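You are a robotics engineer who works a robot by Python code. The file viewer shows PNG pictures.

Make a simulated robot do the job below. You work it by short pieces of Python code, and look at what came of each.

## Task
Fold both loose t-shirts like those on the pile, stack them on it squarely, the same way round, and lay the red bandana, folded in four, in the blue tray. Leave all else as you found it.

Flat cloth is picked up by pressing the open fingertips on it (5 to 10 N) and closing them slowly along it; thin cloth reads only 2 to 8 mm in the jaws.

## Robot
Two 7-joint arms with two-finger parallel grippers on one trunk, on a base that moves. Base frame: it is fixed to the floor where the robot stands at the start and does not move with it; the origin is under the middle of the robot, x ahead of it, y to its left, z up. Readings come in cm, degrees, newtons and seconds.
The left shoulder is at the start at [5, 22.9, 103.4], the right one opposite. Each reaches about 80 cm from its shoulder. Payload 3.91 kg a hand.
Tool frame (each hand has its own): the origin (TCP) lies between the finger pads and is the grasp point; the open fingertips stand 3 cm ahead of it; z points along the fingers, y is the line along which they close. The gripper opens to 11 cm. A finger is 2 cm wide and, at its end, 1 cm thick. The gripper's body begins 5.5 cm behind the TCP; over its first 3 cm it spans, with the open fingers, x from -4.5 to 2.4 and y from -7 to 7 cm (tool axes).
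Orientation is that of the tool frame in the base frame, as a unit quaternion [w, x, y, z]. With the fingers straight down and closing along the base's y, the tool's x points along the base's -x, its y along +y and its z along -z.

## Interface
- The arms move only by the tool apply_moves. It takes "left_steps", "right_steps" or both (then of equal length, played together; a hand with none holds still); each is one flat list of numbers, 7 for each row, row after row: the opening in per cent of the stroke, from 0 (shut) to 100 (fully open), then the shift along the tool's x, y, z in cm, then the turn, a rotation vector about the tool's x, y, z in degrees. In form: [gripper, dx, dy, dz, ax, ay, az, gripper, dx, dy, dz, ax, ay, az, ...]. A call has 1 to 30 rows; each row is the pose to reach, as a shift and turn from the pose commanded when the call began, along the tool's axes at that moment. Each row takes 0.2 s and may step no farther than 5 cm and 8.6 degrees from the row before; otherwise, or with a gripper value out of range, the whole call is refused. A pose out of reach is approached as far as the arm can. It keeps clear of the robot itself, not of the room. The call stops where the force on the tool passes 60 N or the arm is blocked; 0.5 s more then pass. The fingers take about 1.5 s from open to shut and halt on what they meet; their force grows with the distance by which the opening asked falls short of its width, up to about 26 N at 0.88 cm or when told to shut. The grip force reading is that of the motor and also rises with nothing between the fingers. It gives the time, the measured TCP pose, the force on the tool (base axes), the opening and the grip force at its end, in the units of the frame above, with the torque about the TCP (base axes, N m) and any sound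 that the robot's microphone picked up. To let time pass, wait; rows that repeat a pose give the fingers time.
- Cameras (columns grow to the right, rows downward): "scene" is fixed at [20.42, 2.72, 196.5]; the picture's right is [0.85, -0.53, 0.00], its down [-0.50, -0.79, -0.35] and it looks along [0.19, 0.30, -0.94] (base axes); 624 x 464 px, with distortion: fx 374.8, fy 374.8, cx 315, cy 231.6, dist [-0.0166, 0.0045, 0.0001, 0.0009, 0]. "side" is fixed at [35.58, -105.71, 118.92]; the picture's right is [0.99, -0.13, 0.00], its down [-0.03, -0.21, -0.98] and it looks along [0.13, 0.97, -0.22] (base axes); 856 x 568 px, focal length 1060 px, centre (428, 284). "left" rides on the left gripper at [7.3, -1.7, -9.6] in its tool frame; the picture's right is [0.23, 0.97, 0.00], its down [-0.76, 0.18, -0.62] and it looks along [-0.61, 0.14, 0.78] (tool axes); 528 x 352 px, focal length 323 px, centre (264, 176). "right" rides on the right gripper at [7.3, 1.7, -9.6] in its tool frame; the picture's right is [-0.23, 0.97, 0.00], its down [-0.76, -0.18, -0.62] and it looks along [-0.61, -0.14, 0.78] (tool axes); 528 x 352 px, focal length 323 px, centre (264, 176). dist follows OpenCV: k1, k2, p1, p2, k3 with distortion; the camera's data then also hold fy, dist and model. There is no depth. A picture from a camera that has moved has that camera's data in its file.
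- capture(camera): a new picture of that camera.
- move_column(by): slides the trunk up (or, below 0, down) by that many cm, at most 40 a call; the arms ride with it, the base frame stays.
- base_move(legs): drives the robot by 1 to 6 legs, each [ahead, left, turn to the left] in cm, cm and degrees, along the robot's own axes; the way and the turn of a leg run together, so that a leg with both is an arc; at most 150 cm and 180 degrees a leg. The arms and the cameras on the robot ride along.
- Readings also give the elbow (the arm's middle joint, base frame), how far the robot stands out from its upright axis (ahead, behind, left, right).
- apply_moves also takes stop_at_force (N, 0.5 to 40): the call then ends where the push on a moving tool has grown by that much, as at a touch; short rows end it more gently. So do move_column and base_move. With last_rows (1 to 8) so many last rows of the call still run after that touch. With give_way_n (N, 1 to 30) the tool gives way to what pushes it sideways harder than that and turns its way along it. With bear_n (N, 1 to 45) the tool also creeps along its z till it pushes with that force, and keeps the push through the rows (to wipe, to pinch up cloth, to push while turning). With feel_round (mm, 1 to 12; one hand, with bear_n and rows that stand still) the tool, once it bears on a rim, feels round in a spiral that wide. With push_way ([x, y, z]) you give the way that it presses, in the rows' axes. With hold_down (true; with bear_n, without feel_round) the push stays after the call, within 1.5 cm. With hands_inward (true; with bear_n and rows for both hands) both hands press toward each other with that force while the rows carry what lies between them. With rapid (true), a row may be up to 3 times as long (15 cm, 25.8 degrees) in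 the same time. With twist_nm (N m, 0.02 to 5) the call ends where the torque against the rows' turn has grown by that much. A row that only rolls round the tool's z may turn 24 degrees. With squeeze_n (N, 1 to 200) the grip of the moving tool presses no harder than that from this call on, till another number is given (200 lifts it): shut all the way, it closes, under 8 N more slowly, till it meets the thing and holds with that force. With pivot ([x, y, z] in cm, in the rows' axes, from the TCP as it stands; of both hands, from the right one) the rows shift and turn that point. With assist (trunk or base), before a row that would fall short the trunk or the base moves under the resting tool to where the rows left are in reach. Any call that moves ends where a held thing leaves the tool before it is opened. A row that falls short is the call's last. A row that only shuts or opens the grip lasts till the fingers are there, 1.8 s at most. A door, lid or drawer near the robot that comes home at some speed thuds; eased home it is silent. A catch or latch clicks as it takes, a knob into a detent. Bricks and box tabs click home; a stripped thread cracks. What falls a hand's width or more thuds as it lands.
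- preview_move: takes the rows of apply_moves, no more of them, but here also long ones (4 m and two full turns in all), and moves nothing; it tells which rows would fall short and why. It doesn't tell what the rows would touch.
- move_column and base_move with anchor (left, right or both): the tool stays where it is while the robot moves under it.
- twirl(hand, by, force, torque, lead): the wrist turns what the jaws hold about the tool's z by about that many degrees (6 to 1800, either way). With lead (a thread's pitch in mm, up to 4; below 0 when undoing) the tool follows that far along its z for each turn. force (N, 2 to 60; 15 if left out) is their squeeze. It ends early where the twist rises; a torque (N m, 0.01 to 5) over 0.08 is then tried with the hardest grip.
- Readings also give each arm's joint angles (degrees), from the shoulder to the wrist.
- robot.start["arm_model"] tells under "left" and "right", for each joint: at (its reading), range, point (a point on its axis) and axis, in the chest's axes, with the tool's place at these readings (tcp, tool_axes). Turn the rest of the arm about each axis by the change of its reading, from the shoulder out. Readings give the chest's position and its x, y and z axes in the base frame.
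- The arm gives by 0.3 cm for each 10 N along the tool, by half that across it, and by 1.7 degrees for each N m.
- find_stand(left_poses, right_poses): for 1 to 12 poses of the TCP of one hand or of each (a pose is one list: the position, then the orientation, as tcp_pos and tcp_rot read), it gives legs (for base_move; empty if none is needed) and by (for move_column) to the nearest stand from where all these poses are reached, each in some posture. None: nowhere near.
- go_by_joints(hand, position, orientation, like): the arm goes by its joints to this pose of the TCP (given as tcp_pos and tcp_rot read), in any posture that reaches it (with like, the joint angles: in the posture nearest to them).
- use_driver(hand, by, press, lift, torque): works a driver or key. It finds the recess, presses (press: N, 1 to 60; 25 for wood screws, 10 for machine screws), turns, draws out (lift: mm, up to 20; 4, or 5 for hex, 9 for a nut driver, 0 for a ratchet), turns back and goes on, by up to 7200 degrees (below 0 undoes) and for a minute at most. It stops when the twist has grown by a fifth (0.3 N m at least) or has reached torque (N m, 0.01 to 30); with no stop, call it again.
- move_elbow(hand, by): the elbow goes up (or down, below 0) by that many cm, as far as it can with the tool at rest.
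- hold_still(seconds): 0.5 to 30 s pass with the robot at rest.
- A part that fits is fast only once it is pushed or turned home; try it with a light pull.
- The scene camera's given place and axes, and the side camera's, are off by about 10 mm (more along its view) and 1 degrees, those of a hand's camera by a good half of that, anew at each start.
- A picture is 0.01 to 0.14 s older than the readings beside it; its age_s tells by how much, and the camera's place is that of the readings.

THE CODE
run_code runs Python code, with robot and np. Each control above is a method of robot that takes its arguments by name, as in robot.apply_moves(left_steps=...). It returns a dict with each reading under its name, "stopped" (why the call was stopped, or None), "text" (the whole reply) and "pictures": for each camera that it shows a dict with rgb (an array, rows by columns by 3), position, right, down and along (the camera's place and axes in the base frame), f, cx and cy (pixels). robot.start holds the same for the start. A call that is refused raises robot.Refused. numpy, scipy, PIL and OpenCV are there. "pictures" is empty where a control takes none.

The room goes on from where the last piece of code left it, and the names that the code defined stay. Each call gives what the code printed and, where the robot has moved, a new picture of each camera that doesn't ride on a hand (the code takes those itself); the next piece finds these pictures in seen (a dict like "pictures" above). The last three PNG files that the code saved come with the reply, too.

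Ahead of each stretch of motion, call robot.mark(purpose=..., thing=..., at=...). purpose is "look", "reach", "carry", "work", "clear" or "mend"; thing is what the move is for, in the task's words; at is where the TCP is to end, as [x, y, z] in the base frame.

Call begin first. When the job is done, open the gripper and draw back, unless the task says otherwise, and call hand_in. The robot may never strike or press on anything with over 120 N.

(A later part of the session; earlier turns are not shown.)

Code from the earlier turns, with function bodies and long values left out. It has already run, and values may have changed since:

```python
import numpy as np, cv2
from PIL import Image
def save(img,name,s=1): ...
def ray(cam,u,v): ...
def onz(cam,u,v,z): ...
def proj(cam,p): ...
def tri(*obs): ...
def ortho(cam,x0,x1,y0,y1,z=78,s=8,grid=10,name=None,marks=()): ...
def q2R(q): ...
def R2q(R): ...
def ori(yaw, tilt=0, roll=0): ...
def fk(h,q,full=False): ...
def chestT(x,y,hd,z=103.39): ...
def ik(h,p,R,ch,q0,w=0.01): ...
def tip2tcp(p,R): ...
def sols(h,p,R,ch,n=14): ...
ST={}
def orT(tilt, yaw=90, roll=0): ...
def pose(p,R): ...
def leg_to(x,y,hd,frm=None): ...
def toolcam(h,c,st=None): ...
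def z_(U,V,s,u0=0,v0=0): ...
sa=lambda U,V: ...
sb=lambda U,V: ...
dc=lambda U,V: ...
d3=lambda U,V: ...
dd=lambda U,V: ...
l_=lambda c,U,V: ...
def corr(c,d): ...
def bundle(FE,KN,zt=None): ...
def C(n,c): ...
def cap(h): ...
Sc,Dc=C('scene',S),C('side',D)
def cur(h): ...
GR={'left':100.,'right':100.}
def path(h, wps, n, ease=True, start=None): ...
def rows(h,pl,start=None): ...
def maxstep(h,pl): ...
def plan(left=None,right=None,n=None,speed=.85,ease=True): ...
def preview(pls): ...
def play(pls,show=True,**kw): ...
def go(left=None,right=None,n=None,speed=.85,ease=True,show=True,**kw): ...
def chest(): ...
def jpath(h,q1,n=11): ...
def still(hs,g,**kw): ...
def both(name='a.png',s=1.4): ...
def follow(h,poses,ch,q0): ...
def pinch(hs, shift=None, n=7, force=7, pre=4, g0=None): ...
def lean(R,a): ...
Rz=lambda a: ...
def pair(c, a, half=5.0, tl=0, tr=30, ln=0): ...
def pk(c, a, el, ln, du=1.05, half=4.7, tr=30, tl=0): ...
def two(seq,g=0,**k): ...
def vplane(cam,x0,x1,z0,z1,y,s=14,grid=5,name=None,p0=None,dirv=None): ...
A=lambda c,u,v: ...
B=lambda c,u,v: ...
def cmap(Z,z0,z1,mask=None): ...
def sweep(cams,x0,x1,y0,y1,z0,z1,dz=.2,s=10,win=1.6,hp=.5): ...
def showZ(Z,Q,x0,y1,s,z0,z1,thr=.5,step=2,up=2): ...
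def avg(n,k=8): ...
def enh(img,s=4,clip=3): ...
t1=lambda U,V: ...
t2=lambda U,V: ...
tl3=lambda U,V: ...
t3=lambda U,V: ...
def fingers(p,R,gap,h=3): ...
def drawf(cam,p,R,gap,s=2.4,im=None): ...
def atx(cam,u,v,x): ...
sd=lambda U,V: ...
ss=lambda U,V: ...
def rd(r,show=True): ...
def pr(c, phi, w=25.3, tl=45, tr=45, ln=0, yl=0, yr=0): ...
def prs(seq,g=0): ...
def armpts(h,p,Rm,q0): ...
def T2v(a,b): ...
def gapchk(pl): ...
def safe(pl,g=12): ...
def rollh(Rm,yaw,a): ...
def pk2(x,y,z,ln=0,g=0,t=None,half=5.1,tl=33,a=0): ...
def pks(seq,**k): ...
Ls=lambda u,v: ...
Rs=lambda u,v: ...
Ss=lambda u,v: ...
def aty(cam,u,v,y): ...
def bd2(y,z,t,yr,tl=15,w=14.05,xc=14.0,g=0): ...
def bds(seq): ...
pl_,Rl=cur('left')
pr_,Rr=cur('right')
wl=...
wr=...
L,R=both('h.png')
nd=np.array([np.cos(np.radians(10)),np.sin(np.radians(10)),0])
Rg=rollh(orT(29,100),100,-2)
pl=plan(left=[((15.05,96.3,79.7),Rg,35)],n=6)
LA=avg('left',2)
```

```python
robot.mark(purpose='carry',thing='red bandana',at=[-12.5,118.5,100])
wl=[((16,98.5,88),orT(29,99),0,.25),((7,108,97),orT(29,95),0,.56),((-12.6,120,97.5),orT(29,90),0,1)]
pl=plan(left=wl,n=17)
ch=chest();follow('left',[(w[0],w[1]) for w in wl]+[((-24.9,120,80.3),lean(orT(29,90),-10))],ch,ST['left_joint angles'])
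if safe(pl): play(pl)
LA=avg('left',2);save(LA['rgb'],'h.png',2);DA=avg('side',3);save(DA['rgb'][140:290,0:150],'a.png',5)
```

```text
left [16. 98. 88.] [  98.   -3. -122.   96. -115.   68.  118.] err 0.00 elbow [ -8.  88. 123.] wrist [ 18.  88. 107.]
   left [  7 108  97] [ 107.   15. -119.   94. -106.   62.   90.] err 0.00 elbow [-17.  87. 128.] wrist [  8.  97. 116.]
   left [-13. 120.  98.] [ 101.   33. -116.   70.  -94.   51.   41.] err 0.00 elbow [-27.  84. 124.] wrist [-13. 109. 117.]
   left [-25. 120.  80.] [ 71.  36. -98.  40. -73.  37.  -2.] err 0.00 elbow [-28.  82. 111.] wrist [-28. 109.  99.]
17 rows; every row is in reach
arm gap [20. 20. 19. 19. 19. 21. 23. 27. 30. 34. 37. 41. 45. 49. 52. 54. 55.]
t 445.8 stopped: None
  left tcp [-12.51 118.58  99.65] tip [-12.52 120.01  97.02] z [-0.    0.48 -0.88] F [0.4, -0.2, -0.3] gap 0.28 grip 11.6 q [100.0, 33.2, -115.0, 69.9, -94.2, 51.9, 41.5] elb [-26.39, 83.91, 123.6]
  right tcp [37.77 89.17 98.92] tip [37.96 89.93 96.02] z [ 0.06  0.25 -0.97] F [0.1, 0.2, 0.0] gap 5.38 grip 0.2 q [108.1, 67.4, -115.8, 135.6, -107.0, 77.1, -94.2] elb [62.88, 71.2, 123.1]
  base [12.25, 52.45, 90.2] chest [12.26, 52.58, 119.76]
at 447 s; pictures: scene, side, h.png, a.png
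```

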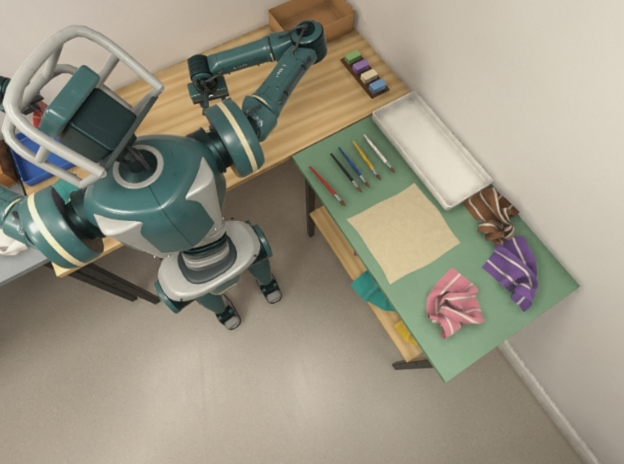

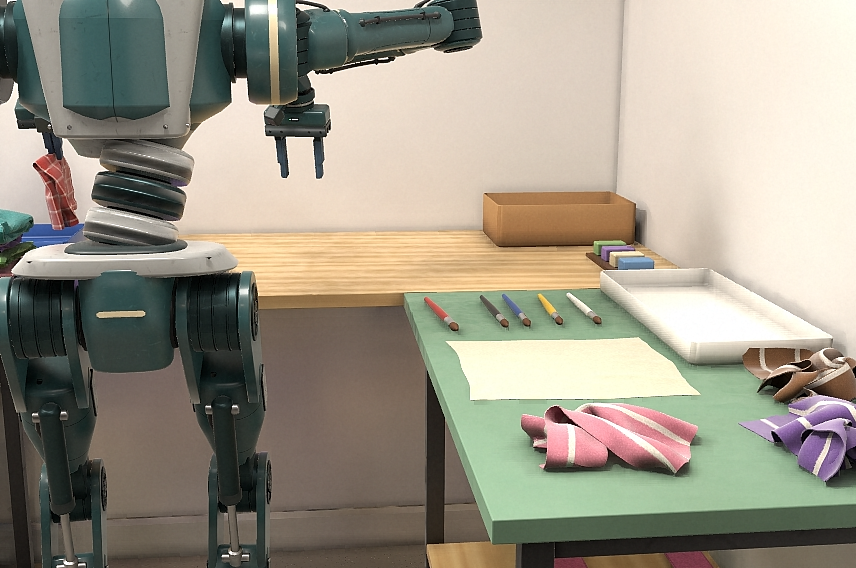

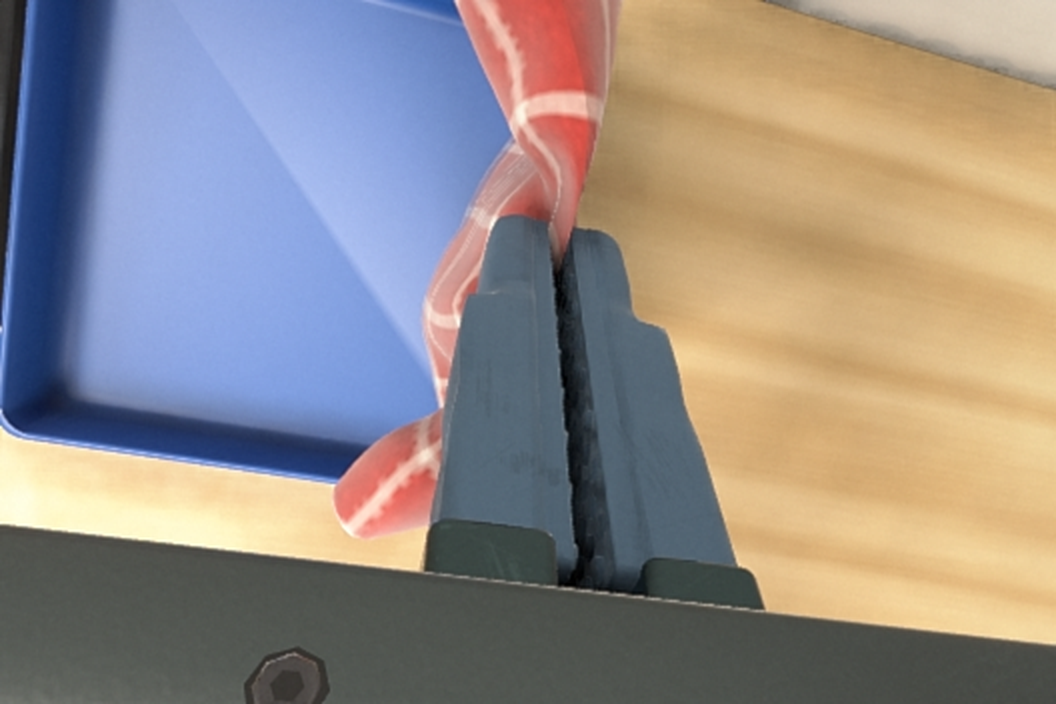

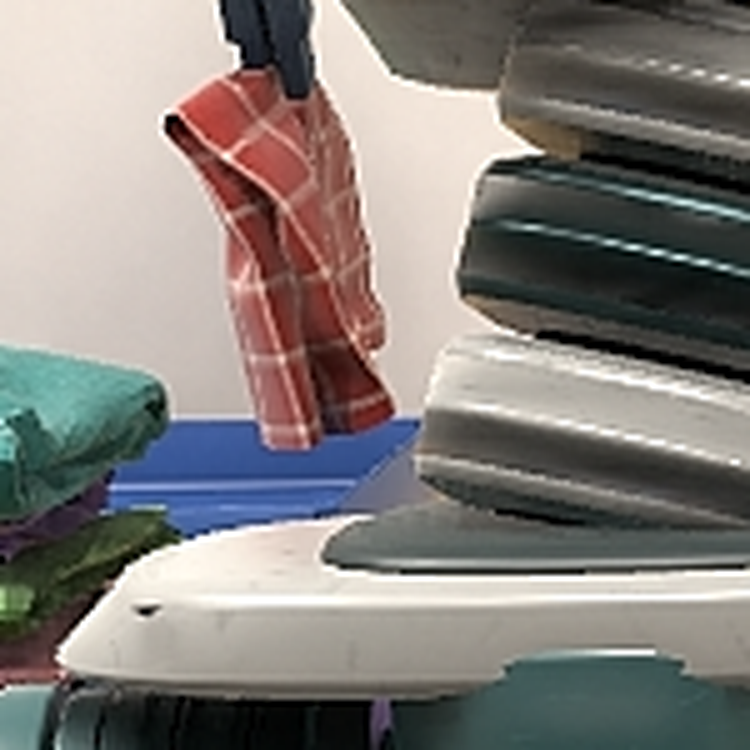

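```python
DA=avg('side',8);save(DA['rgb'][145:240,20:100],'a.png',9)
for nm,(u,v),ys in[('near spine',(168,122),(112,)),('bottom a',(265,447),(112,116)),('bottom b',(318,445),(112,116)),('top layer',(395,415),(112,116,120)),('far',(385,342),(124,127))]:
    print(nm,[aty(DA,*z_(u,v,5,0,140),y).round(1) for y in ys])
print(tri((DA,*z_(168,122,5,0,140)),(LA,340/2,520/2)))
SA=avg('scene',6);save(SA['rgb'][70:190,0:110],'b.png',7)
Image.fromarray(np.hstack([ortho(LA,-36,-4,103,136,z=z,s=20,grid=2) for z in(82.3,78.4)])).save('c.png')
```

```text
near spine [array([-14.4, 112. ,  96.3])]
bottom a [array([-11.6, 112. ,  83.2]), array([-12.5, 116. ,  82.5])]
bottom b [array([ -9.6, 112. ,  83.2]), array([-10.4, 116. ,  82.5])]
top layer [array([ -6.5, 112. ,  84.4]), array([ -7.2, 116. ,  83.7]), array([ -8. , 120. ,  83.1])]
far [array([ -9. , 124. ,  85.6]), array([ -9.6, 127. ,  85.1])]
(array([-15.33, 113.83,  96.19]), [0.54, 0.54])
at 447 s; pictures: a.png, b.png, c.png
```

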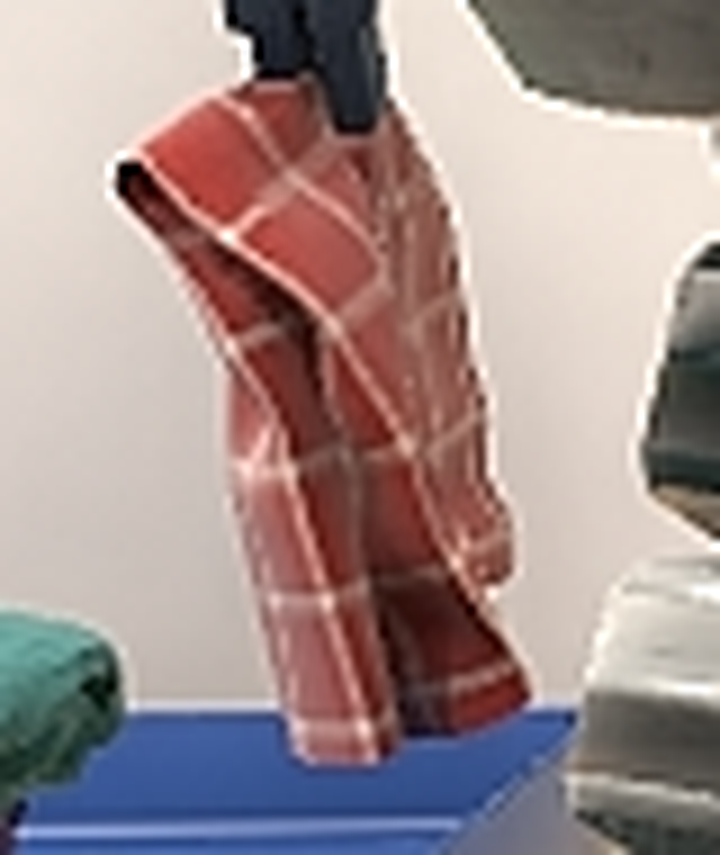

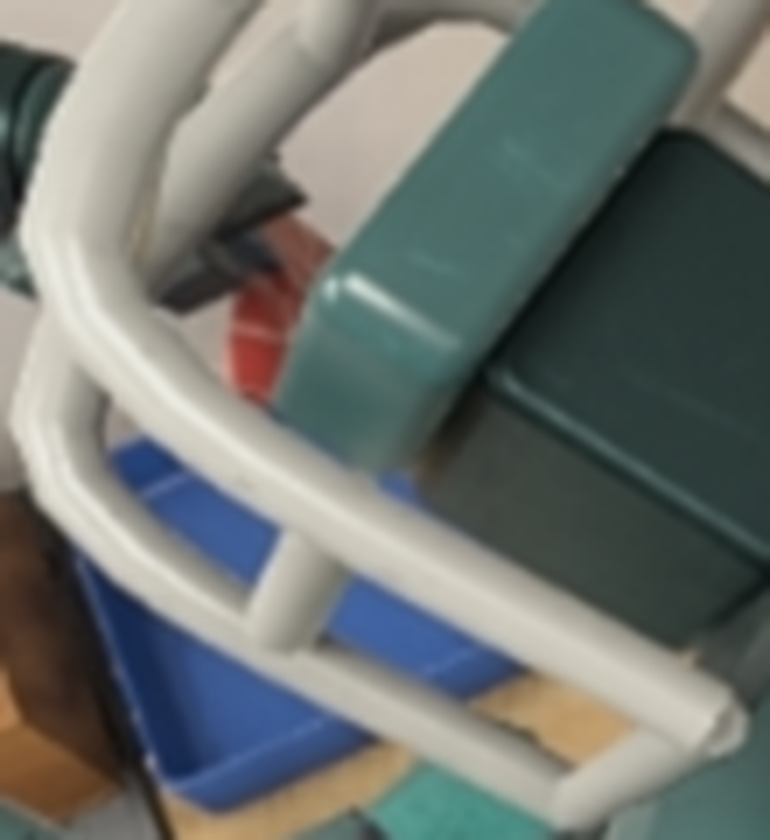

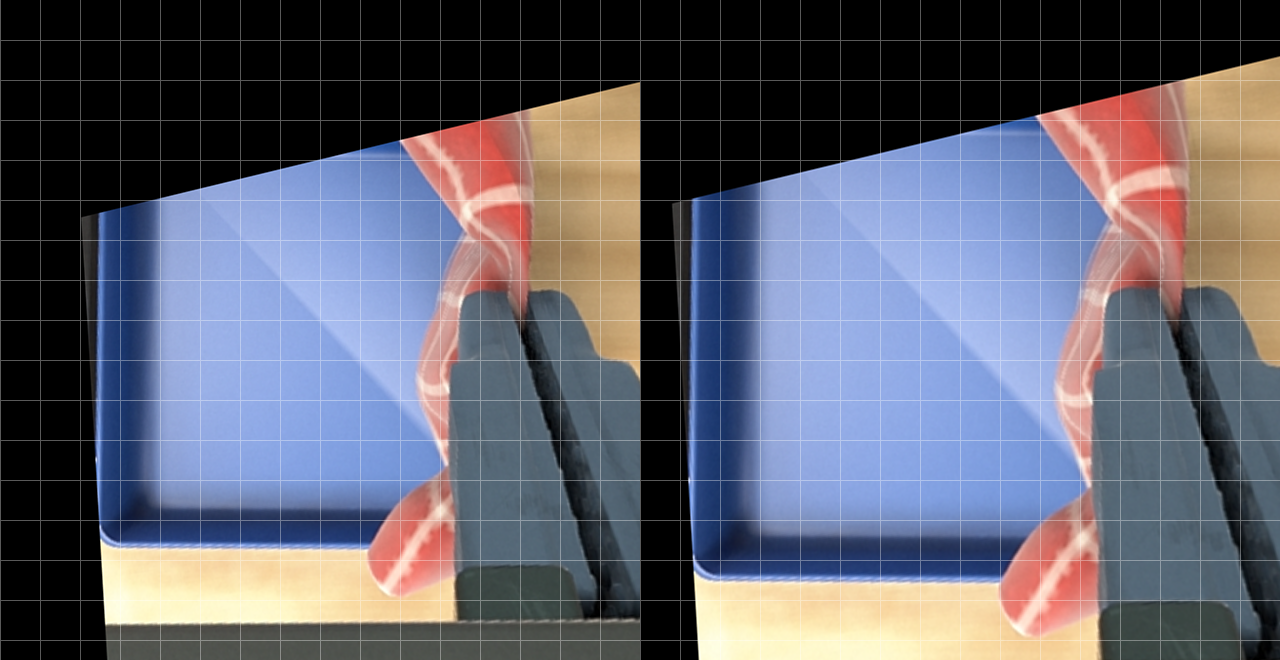

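```python
print(cur('left'), cur('right'), GR)
c=cap('scene'); save(c['rgb'],'s0.png',2)
c=cap('side'); save(c['rgb'],'s1.png',1)
c=cap('left'); save(c['rgb'],'s2.png',2)
```

```text
(array([-12.51724874, 120.01438664,  97.01514091]), array([[-3.76126932e-03,  9.99990007e-01, -2.41624581e-03],
       [ 8.78278370e-01,  4.45876294e-03,  4.78128878e-01],
       [ 4.78134874e-01, -3.23764947e-04, -8.78286364e-01]])) (array([37.96399906, 89.92531637, 96.02312901]), array([[-0.25318462, -0.96525427,  0.06466635],
       [-0.93184696,  0.26128918,  0.25177212],
       [-0.25992074,  0.00348568, -0.96562366]])) {'left': 0.0, 'right': 50.0}
at 447 s; pictures: s0.png, s1.png, s2.png
```

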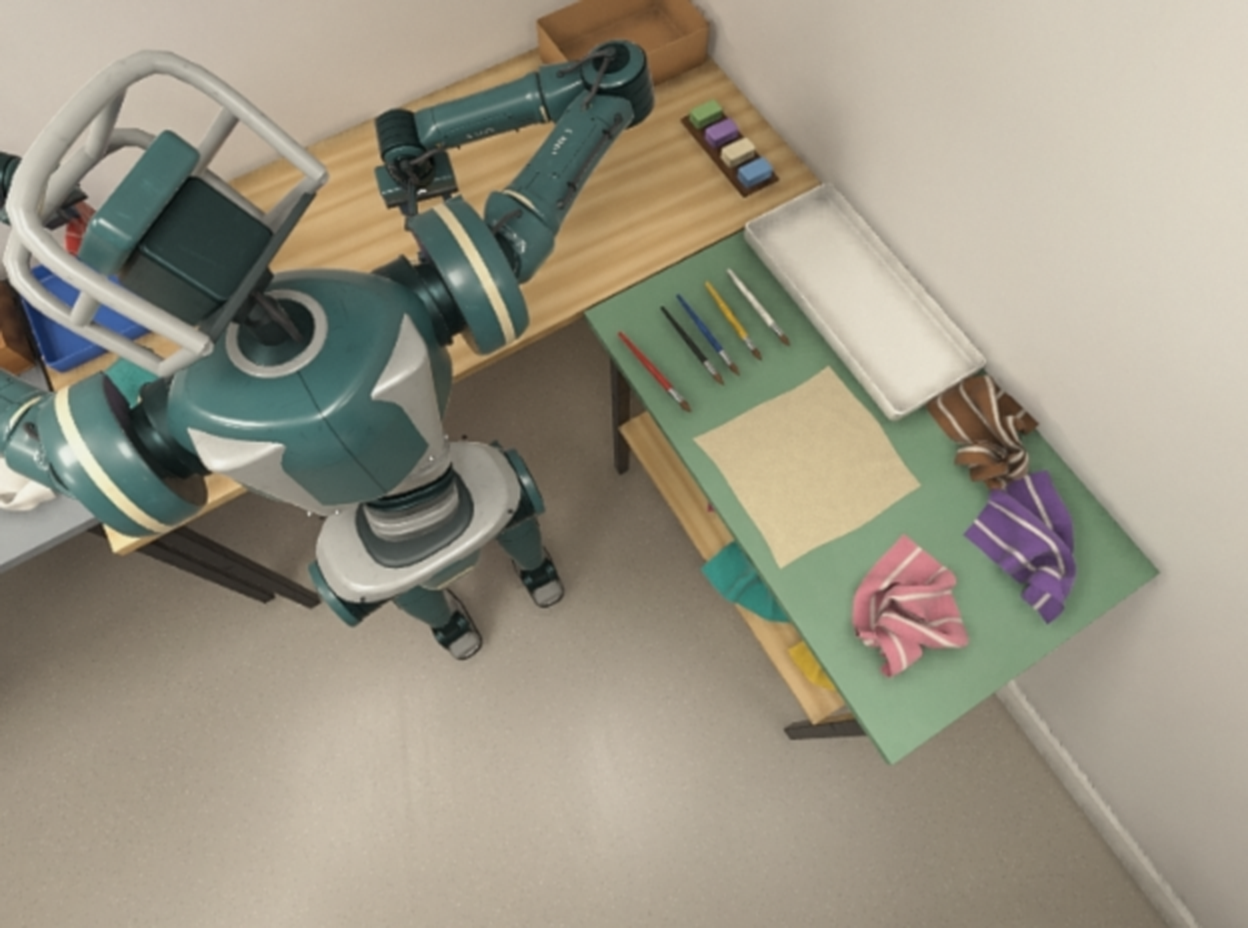

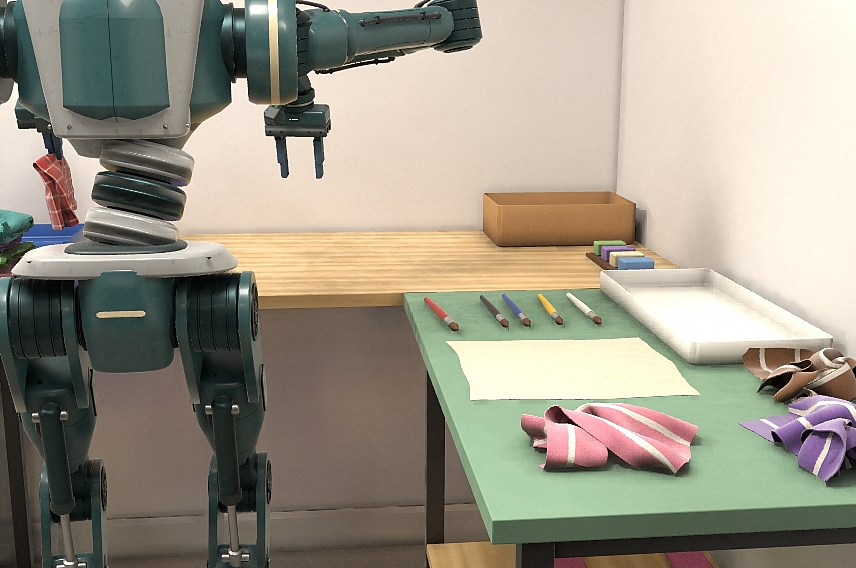

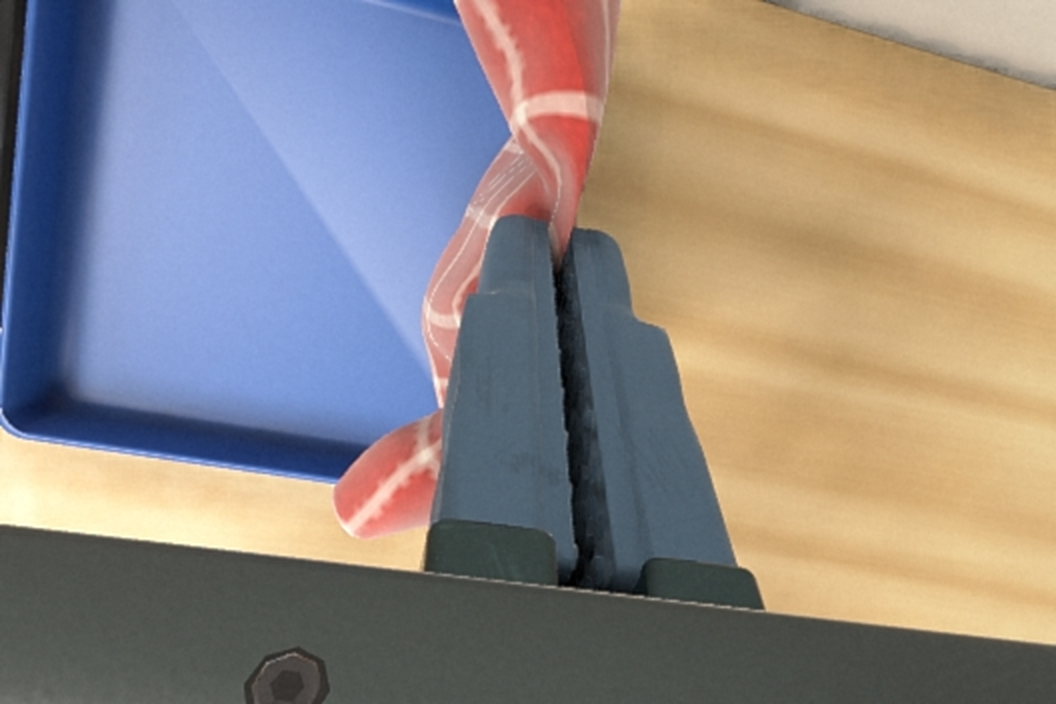

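```python
S=avg('side',4)
vplane(S,-30,2,76,104,120,s=28,grid=5,name='s1.png')
c=cap('right'); save(c['rgb'],'s2.png',2)
```

```text
at 447 s; pictures: s1.png, s2.png
```

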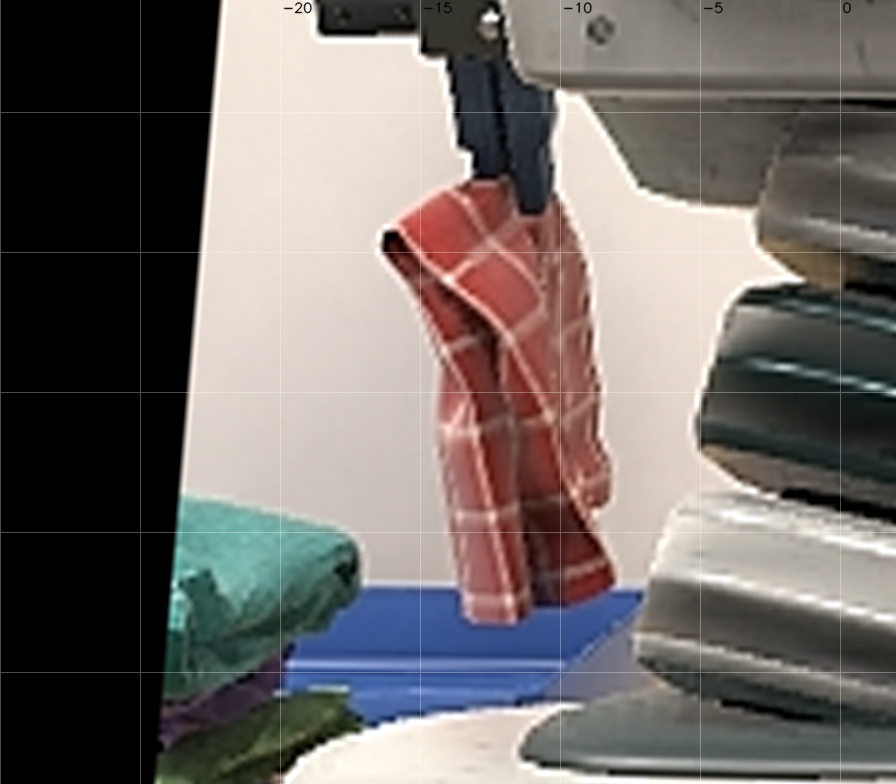

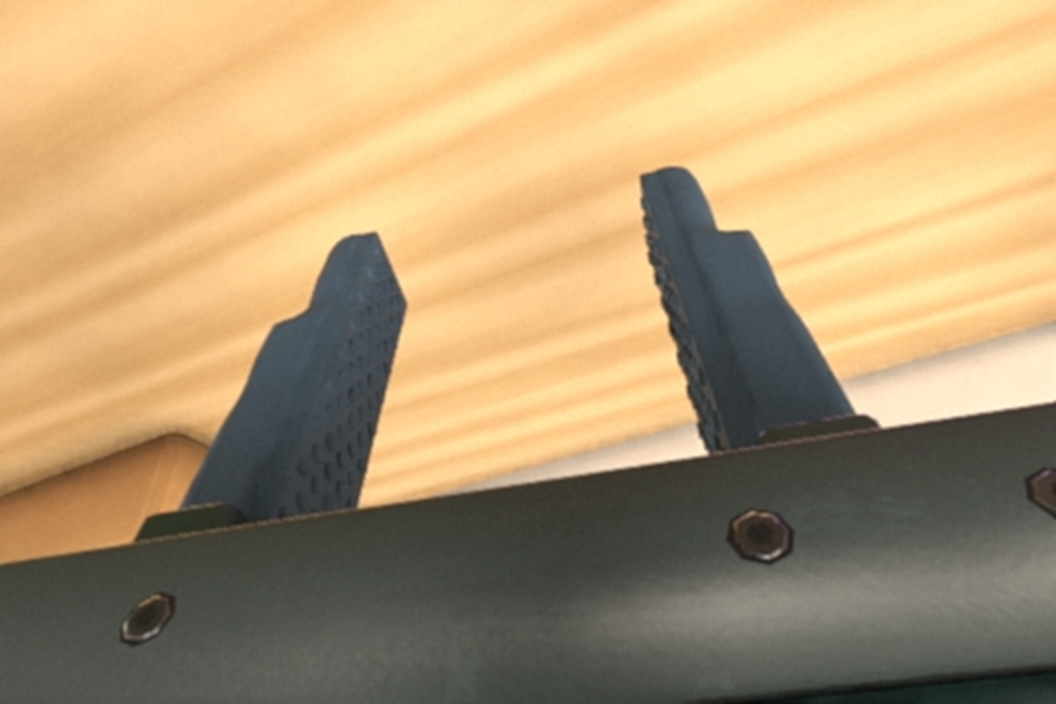

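```python
R0=cur('left')[1]
Rl=orT(29,90)
pl=plan(left=[((-16.6,119.8,96.9),Rl,0,.38),((-17.0,119.7,94.6),Rl,0,.68),((-15.3,119.6,92.8),Rl,0,1.)],n=14)
print(safe(pl))
if safe(pl):
    robot.mark(purpose='carry',thing='red bandana',at=[-15.3,118.2,95.4])
    r=play(pl)
    S=avg('side',3)
    vplane(S,-30,2,76,104,120,s=28,grid=5,name='s1.png')
    c=cap('left'); save(c['rgb'],'s2.png',2)
    sc=avg('scene',3); ortho(sc,-40,5,100,140,z=80,s=20,grid=5,name='s3.png')
```

```text
14 rows; every row is in reach
arm gap [55. 55. 54. 53. 51. 50. 50. 50. 50. 50. 49. 49. 48. 48.]
True
14 rows; every row is in reach
arm gap [55. 55. 54. 53. 51. 50. 50. 50. 50. 50. 49. 49. 48. 48.]
Traceback (most recent call last):
  File "code150", line 7, in <module>
    r=play(pl)
  File "code11", line 53, in play
    r=robot.apply_moves(**{h+'_steps':rows(h,pl[i:i+m]) for h,pl in pls.items()},**kw)
Refused: row 2 steps farther than a row can; nothing moved
at 447 s; pictures: scene, side
```

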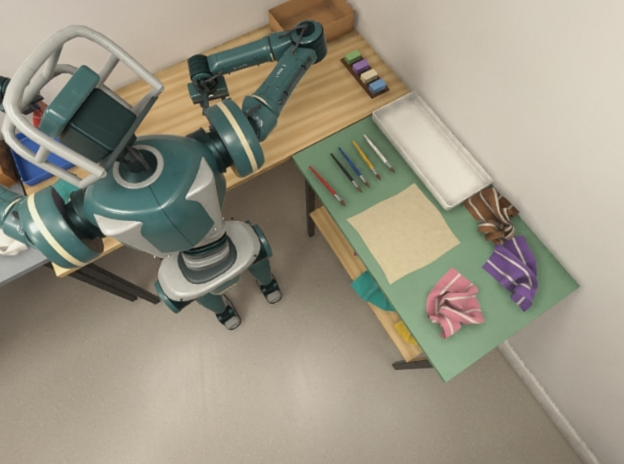

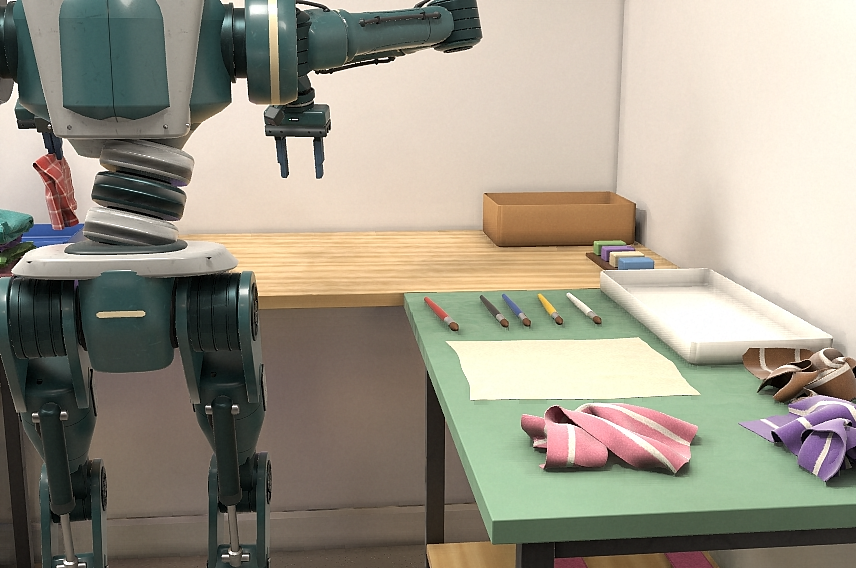

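```python
print(np.round(R0,3)); print(np.round(Rl,3))
print(np.round(np.array(rows('left',pl['left'])).reshape(-1,7),2))
```

```text
[[-0.004  1.    -0.002]
 [ 0.878  0.004  0.478]
 [ 0.478 -0.    -0.878]]
[[ 0.878  0.004 -0.478]
 [ 0.235 -0.875  0.424]
 [-0.416 -0.485 -0.769]]
[[ 0.000e+00  4.000e-02 -2.000e-01 -0.000e+00  9.500e-01 -9.200e-01
   3.690e+00]
 [ 0.000e+00  1.300e-01 -7.700e-01 -0.000e+00  3.790e+00 -3.690e+00
   1.474e+01]
 [ 0.000e+00  2.000e-01 -1.570e+00  4.000e-02  8.490e+00 -8.260e+00
   3.302e+01]
 [ 0.000e+00  1.500e-01 -2.230e+00  1.300e-01  1.380e+01 -1.342e+01
   5.366e+01]
 [ 0.000e+00 -5.000e-02 -2.600e+00  2.700e-01  1.911e+01 -1.858e+01
   7.430e+01]
 [ 0.000e+00 -2.900e-01 -2.720e+00  4.200e-01  2.259e+01 -2.196e+01
   8.784e+01]
 [ 0.000e+00 -5.900e-01 -2.900e+00  9.200e-01  2.259e+01 -2.196e+01
   8.784e+01]
 [ 0.000e+00 -1.040e+00 -3.010e+00  1.670e+00  2.259e+01 -2.196e+01
   8.784e+01]
 [ 0.000e+00 -1.430e+00 -3.060e+00  2.340e+00  2.259e+01 -2.196e+01
   8.784e+01]
 [ 0.000e+00 -1.720e+00 -2.890e+00  2.820e+00  2.259e+01 -2.196e+01
   8.784e+01]
 [ 0.000e+00 -2.000e+00 -2.450e+00  3.260e+00  2.259e+01 -2.196e+01
   8.784e+01]
 [ 0.000e+00 -2.220e+00 -1.890e+00  3.610e+00  2.259e+01 -2.196e+01
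   8.784e+01]
 [ 0.000e+00 -2.350e+00 -1.490e+00  3.810e+00  2.259e+01 -2.196e+01
   8.784e+01]
 [ 0.000e+00 -2.390e+00 -1.360e+00  3.870e+00  2.259e+01 -2.196e+01
   8.784e+01]]
at 447 s; pictures: none, as the robot has not moved
```

```python
R0=np.diag([-1.,1,-1])
print(np.round(orT(29,90),3))
print(np.round(cur('left')[1],3))
print(np.round(orT(-15,255),3)); print(np.round(cur('right')[1],3))
# which globals do my helpers rely on?
import types
used=set()
for k,v in list(globals().items()):
    if isinstance(v,types.FunctionType) and v.__globals__ is globals():
        def names(co):
            s=set(co.co_names)
            for c_ in co.co_consts:
                if isinstance(c_,types.CodeType): s|=names(c_)
            return s
        used|={n for n in names(v.__code__) if n in globals() and not callable(globals()[n]) and not isinstance(globals()[n],types.ModuleType)}
print(sorted(used))
```

```text
[[ 0.     1.     0.   ]
 [ 0.875 -0.     0.485]
 [ 0.485  0.    -0.875]]
[[-0.004  1.    -0.002]
 [ 0.878  0.004  0.478]
 [ 0.478 -0.    -0.878]]
[[-0.25  -0.966  0.067]
 [-0.933  0.259  0.25 ]
 [-0.259 -0.    -0.966]]
[[-0.253 -0.965  0.065]
 [-0.932  0.261  0.252]
 [-0.26   0.003 -0.966]]
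['AM', 'CAL', 'CN', 'D', 'FT', 'GR', 'KNOWN', 'LA', 'LB', 'LC', 'R0', 'RA', 'S', 'SA', 'ST', 'T1', 'T2', 'T3', 'TCn', 'TL3', 'ch', 'd_', 'r_', 'rng', 'robot', 's_']
at 447 s; pictures: none, as the robot has not moved
```

```python
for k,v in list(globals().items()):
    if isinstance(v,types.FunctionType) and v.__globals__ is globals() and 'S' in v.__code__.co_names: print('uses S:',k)
Rl=orT(29,90)
pl=plan(left=[((-16.6,119.8,96.9),Rl,0,.38),((-17.0,119.7,94.6),Rl,0,.68),((-15.3,119.6,92.8),Rl,0,1.)],n=14)
rw=np.array(rows('left',pl['left'])).reshape(-1,7)
print(np.round(rw[-1],2), np.abs(rw[:,4:]).max())
if np.abs(rw[:,4:]).max()<2 and safe(pl):
    robot.mark(purpose='carry',thing='red bandana',at=[-15.3,118.2,95.4])
    r=play(pl)
    sd_=avg('side',3)
    vplane(sd_,-30,2,76,104,120,s=28,grid=5,name='s1.png')
    cl_=cap('left'); save(cl_['rgb'],'s2.png',2)
    sc_=avg('scene',3); ortho(sc_,-40,5,100,140,z=80,s=20,grid=5,name='s3.png')
```

```text
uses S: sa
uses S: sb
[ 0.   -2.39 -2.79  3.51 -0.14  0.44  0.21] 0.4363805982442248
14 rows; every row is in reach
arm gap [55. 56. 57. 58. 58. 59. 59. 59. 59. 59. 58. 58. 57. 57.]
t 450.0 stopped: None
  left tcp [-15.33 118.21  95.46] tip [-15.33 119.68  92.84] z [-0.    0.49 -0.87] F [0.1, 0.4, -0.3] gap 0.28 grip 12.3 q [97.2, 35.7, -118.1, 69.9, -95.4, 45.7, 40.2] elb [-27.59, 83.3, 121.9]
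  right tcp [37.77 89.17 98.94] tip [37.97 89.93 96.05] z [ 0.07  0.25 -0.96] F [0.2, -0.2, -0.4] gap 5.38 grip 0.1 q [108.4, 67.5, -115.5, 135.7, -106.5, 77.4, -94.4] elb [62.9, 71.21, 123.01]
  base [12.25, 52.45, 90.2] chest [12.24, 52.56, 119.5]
at 450 s; pictures: scene, side, s1.png, s2.png, s3.png
```

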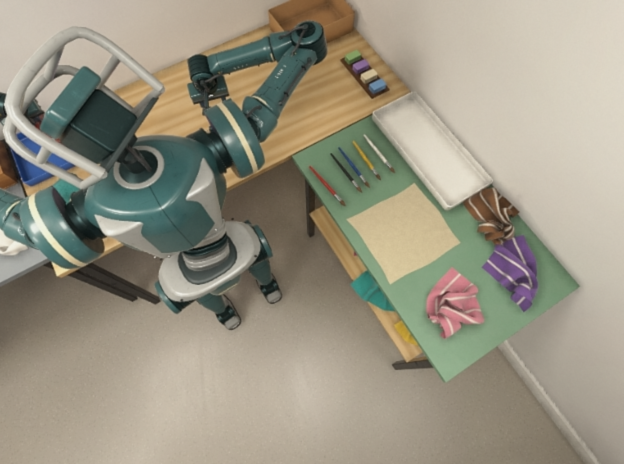

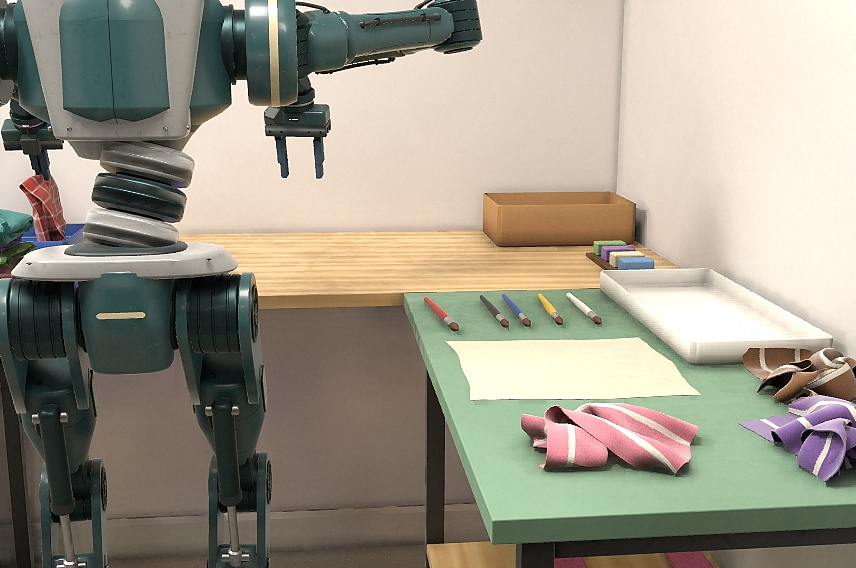

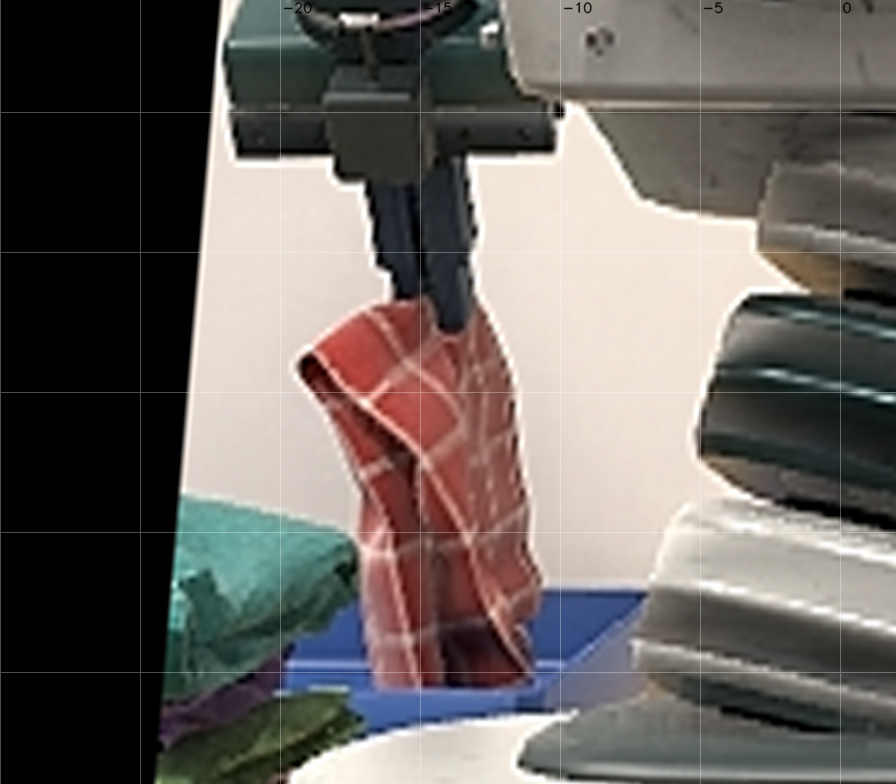

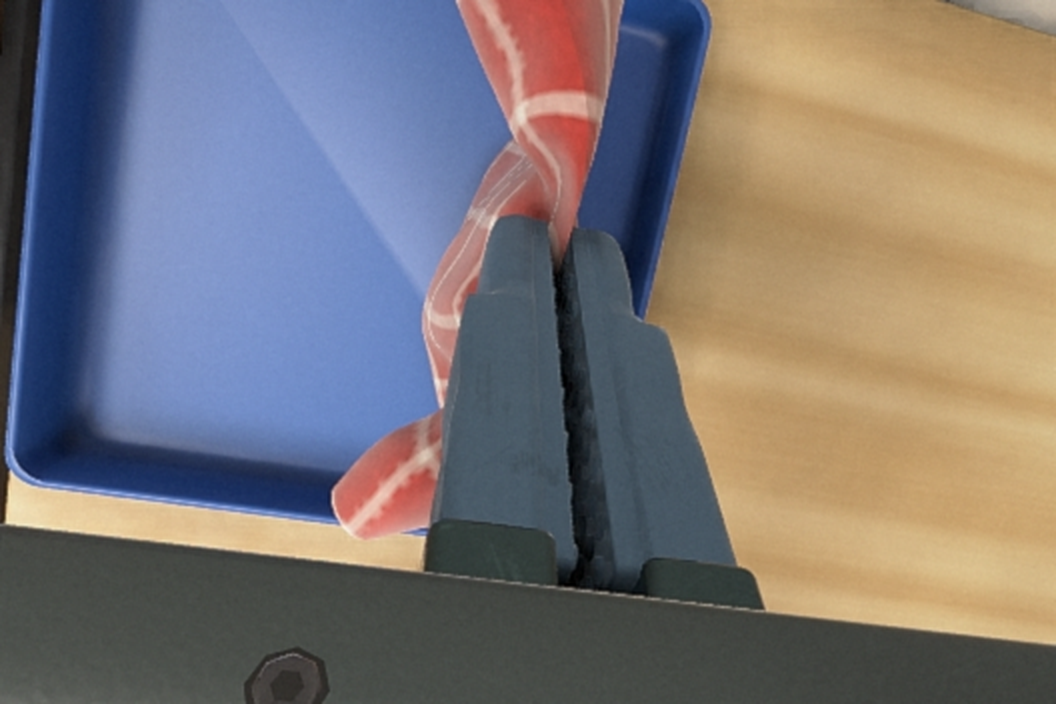

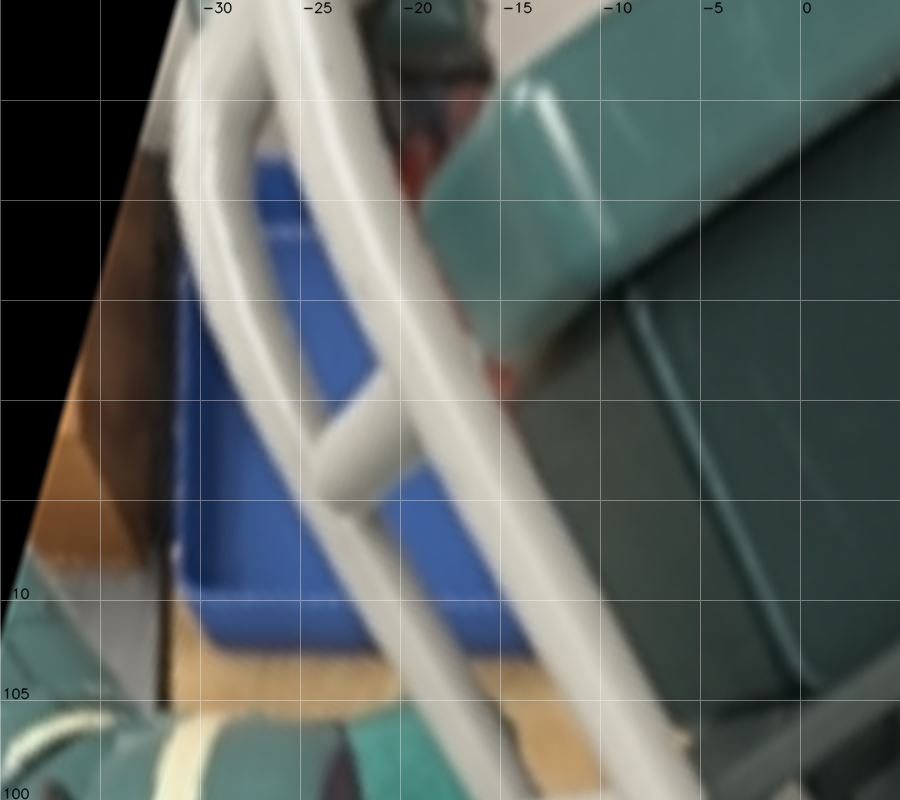

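```python
Rl=orT(29,90)
pl=plan(left=[((-17.6,119.6,90.6),lean(Rl,-2),0),((-21.0,119.6,87.2),lean(Rl,-5),0),((-23.8,119.6,83.8),lean(Rl,-8),0),((-25.2,119.6,80.8),lean(Rl,-10),0)],n=14)
rw=np.array(rows('left',pl['left'])).reshape(-1,7)
print(np.round(rw[-1],2))
if safe(pl):
    p_,R_,_=pl['left'][-1]
    robot.mark(purpose='carry',thing='red bandana',at=list(map(float,p_-3*R_[:,2])))
    r=play(pl)
    sd_=avg('side',3)
    vplane(sd_,-30,2,76,104,120,s=28,grid=5,name='s1.png')
    cl_=cap('left'); save(cl_['rgb'],'s2.png',2)
    ortho(cl_,-35,-5,105,135,z=79,s=28,grid=5,name='s3.png')
```

```text
[  0.    -6.04 -10.27  10.51  -8.81  -0.31  -5.23]
14 rows; every row is in reach
arm gap [57. 58. 59. 60. 61. 62. 63. 64. 65. 65. 65. 65. 64. 64.]
t 453.5 stopped: None
  left tcp [-25.61 117.98  83.35] tip [-25.15 119.43  80.76] z [ 0.15  0.48 -0.86] F [0.1, 0.2, 0.5] gap 0.28 grip 12.8 q [74.0, 39.0, -102.8, 44.8, -71.6, 35.7, 0.5] elb [-28.9, 81.41, 112.1]
  right tcp [37.77 89.17 98.93] tip [37.96 89.93 96.03] z [ 0.06  0.25 -0.97] F [0.3, -0.2, -0.1] gap 5.38 grip 0.1 q [108.4, 67.5, -115.5, 135.7, -106.5, 77.4, -94.4] elb [62.9, 71.21, 123.01]
  base [12.25, 52.45, 90.2] chest [12.25, 52.55, 119.5]
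at 454 s; pictures: scene, side, s1.png, s2.png, s3.png
```

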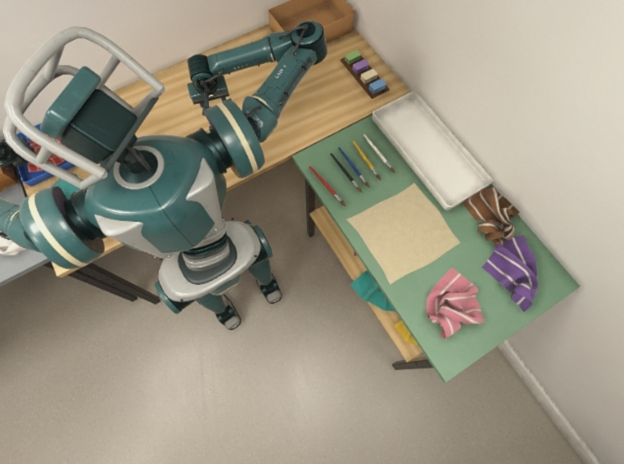

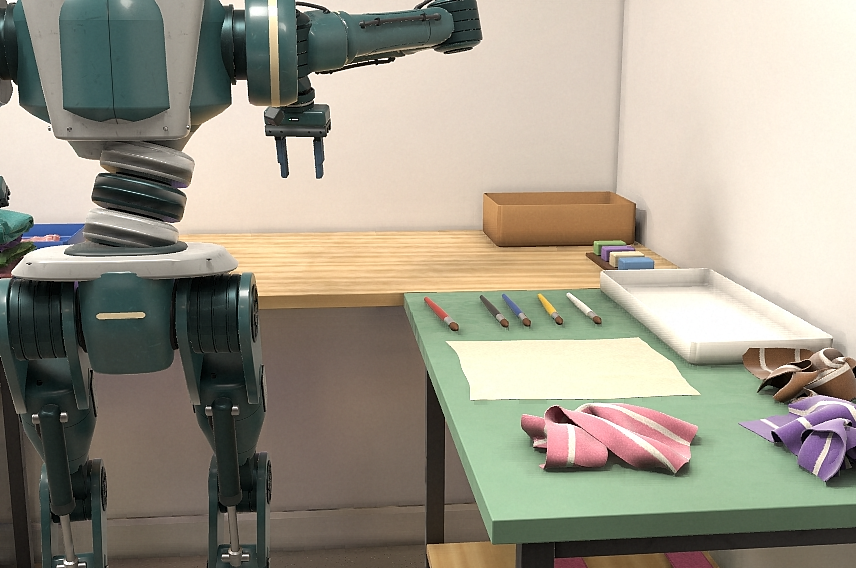

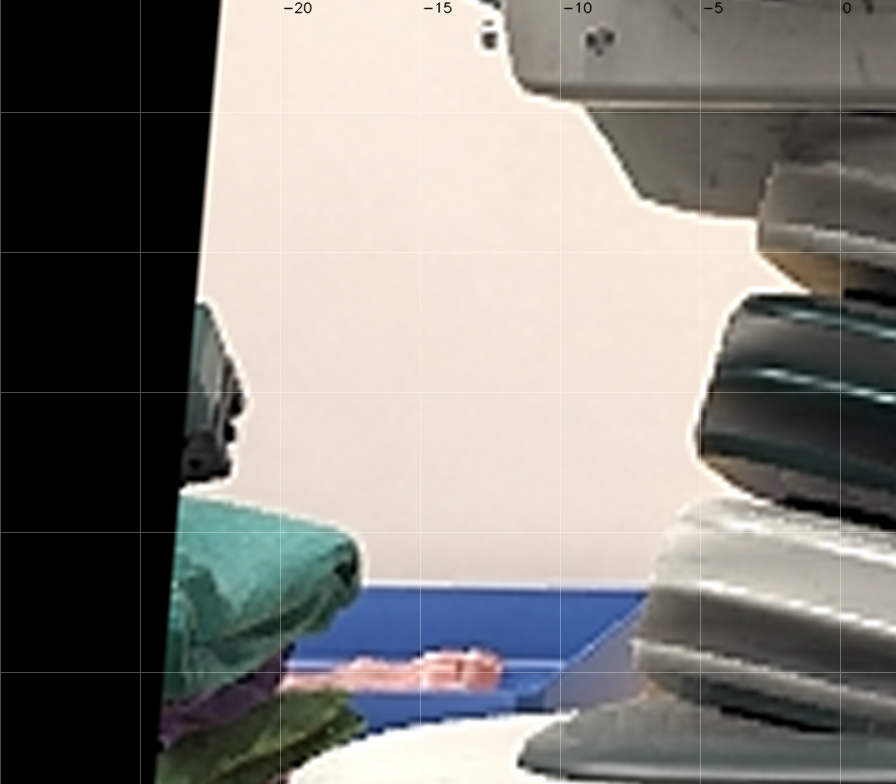

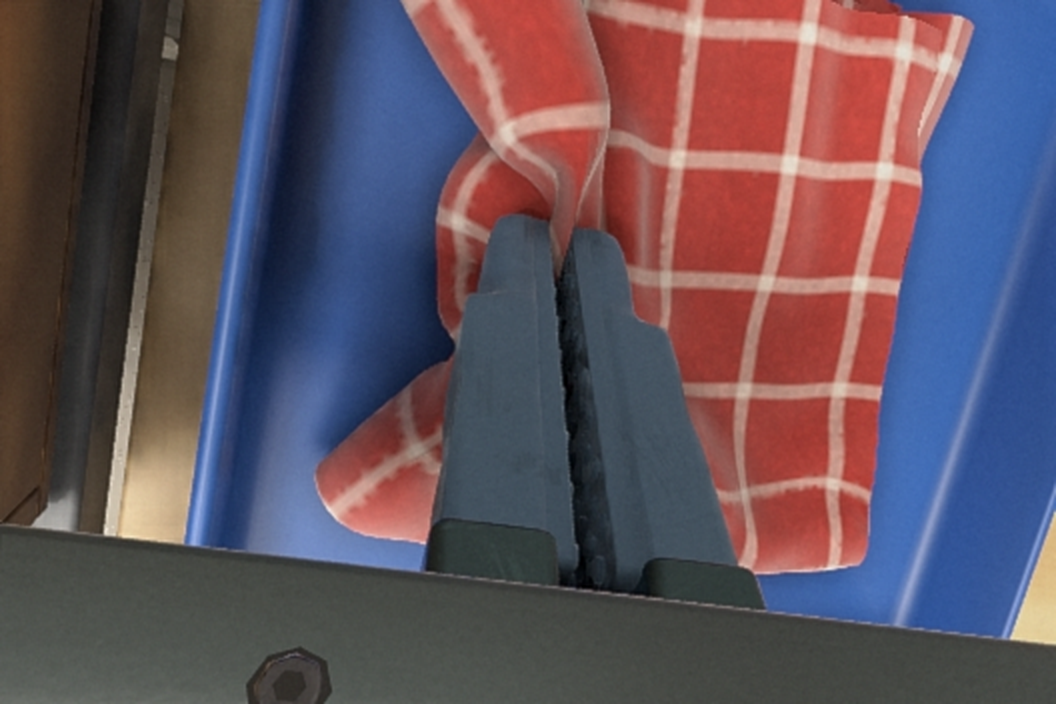

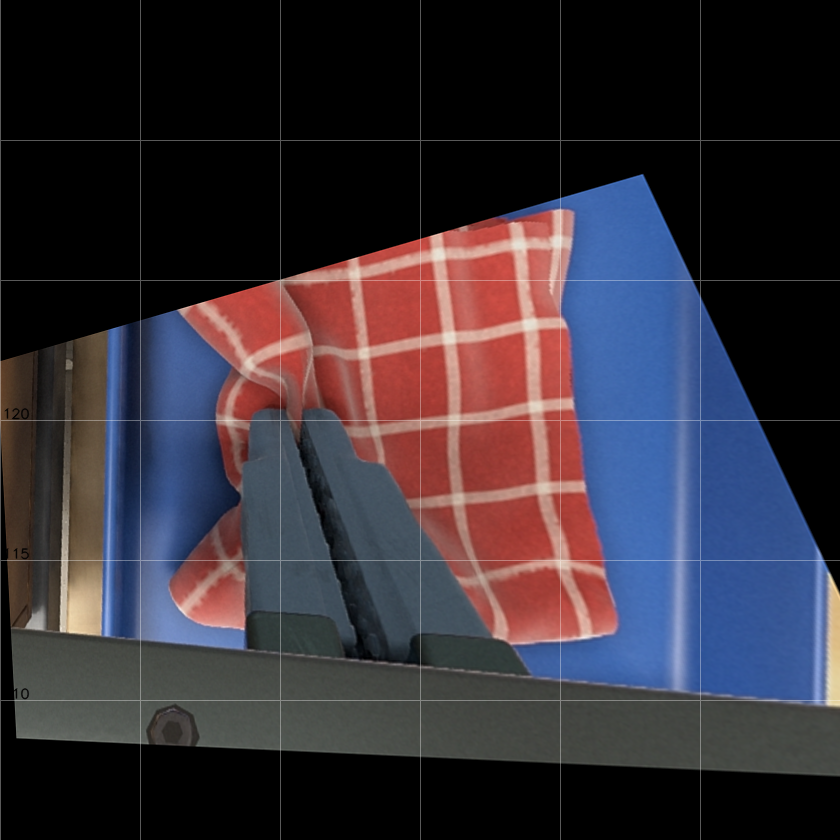

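```python
Rl=orT(29,90);Rk=lean(Rl,-10)
pl=plan(left=[((-25.6,119.5,80.7),Rk,14,.22),((-26.2,119.5,80.8),Rk,17,.32),((-27.0,119.5,81.9),Rk,17,.45),((-26.3,119.5,85.5),lean(Rl,-8),30,.62),((-21.0,119.5,94.0),Rl,100,1.)],n=18,ease=False)
rw=np.array(rows('left',pl['left'])).reshape(-1,7)
print(np.round(rw[-1],2), maxstep('left',pl['left']))
if safe(pl):
    p_,R_,_=pl['left'][-1]
    robot.mark(purpose='clear',thing='red bandana',at=list(map(float,p_-3*R_[:,2])))
    r=play(pl)
    sd_=avg('side',3)
    vplane(sd_,-30,2,76,104,120,s=28,grid=5,name='s1.png')
    cl_=avg('left',3); save(cl_['rgb'],'s2.png',2)
    ortho(cl_,-35,-5,105,135,z=79,s=28,grid=5,name='s3.png')
```

```text
[100.     5.99   6.84 -10.72   8.74   0.14   4.78] 0.34554436038663777
18 rows; every row is in reach
arm gap [64. 64. 64. 64. 64. 64. 65. 65. 65. 66. 66. 66. 66. 66. 65. 65. 64. 62.]
t 457.6 stopped: None
  left tcp [-21.08 118.12  96.69] tip [-21.09 119.56  94.06] z [-0.    0.48 -0.88] F [0.2, -0.1, -0.3] gap 10.99 grip 0.1 q [96.2, 41.5, -114.4, 67.2, -91.9, 47.4, 29.9] elb [-30.09, 81.52, 121.49]
  right tcp [37.77 89.17 98.92] tip [37.96 89.93 96.02] z [ 0.06  0.25 -0.97] F [-0.1, -0.3, 0.3] gap 5.38 grip 0.1 q [108.2, 67.4, -115.7, 135.6, -106.9, 77.2, -94.3] elb [62.9, 71.2, 123.1]
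  base [12.25, 52.45, 90.2] chest [12.26, 52.58, 119.69]
at 458 s; pictures: scene, side, s1.png, s2.png, s3.png
```

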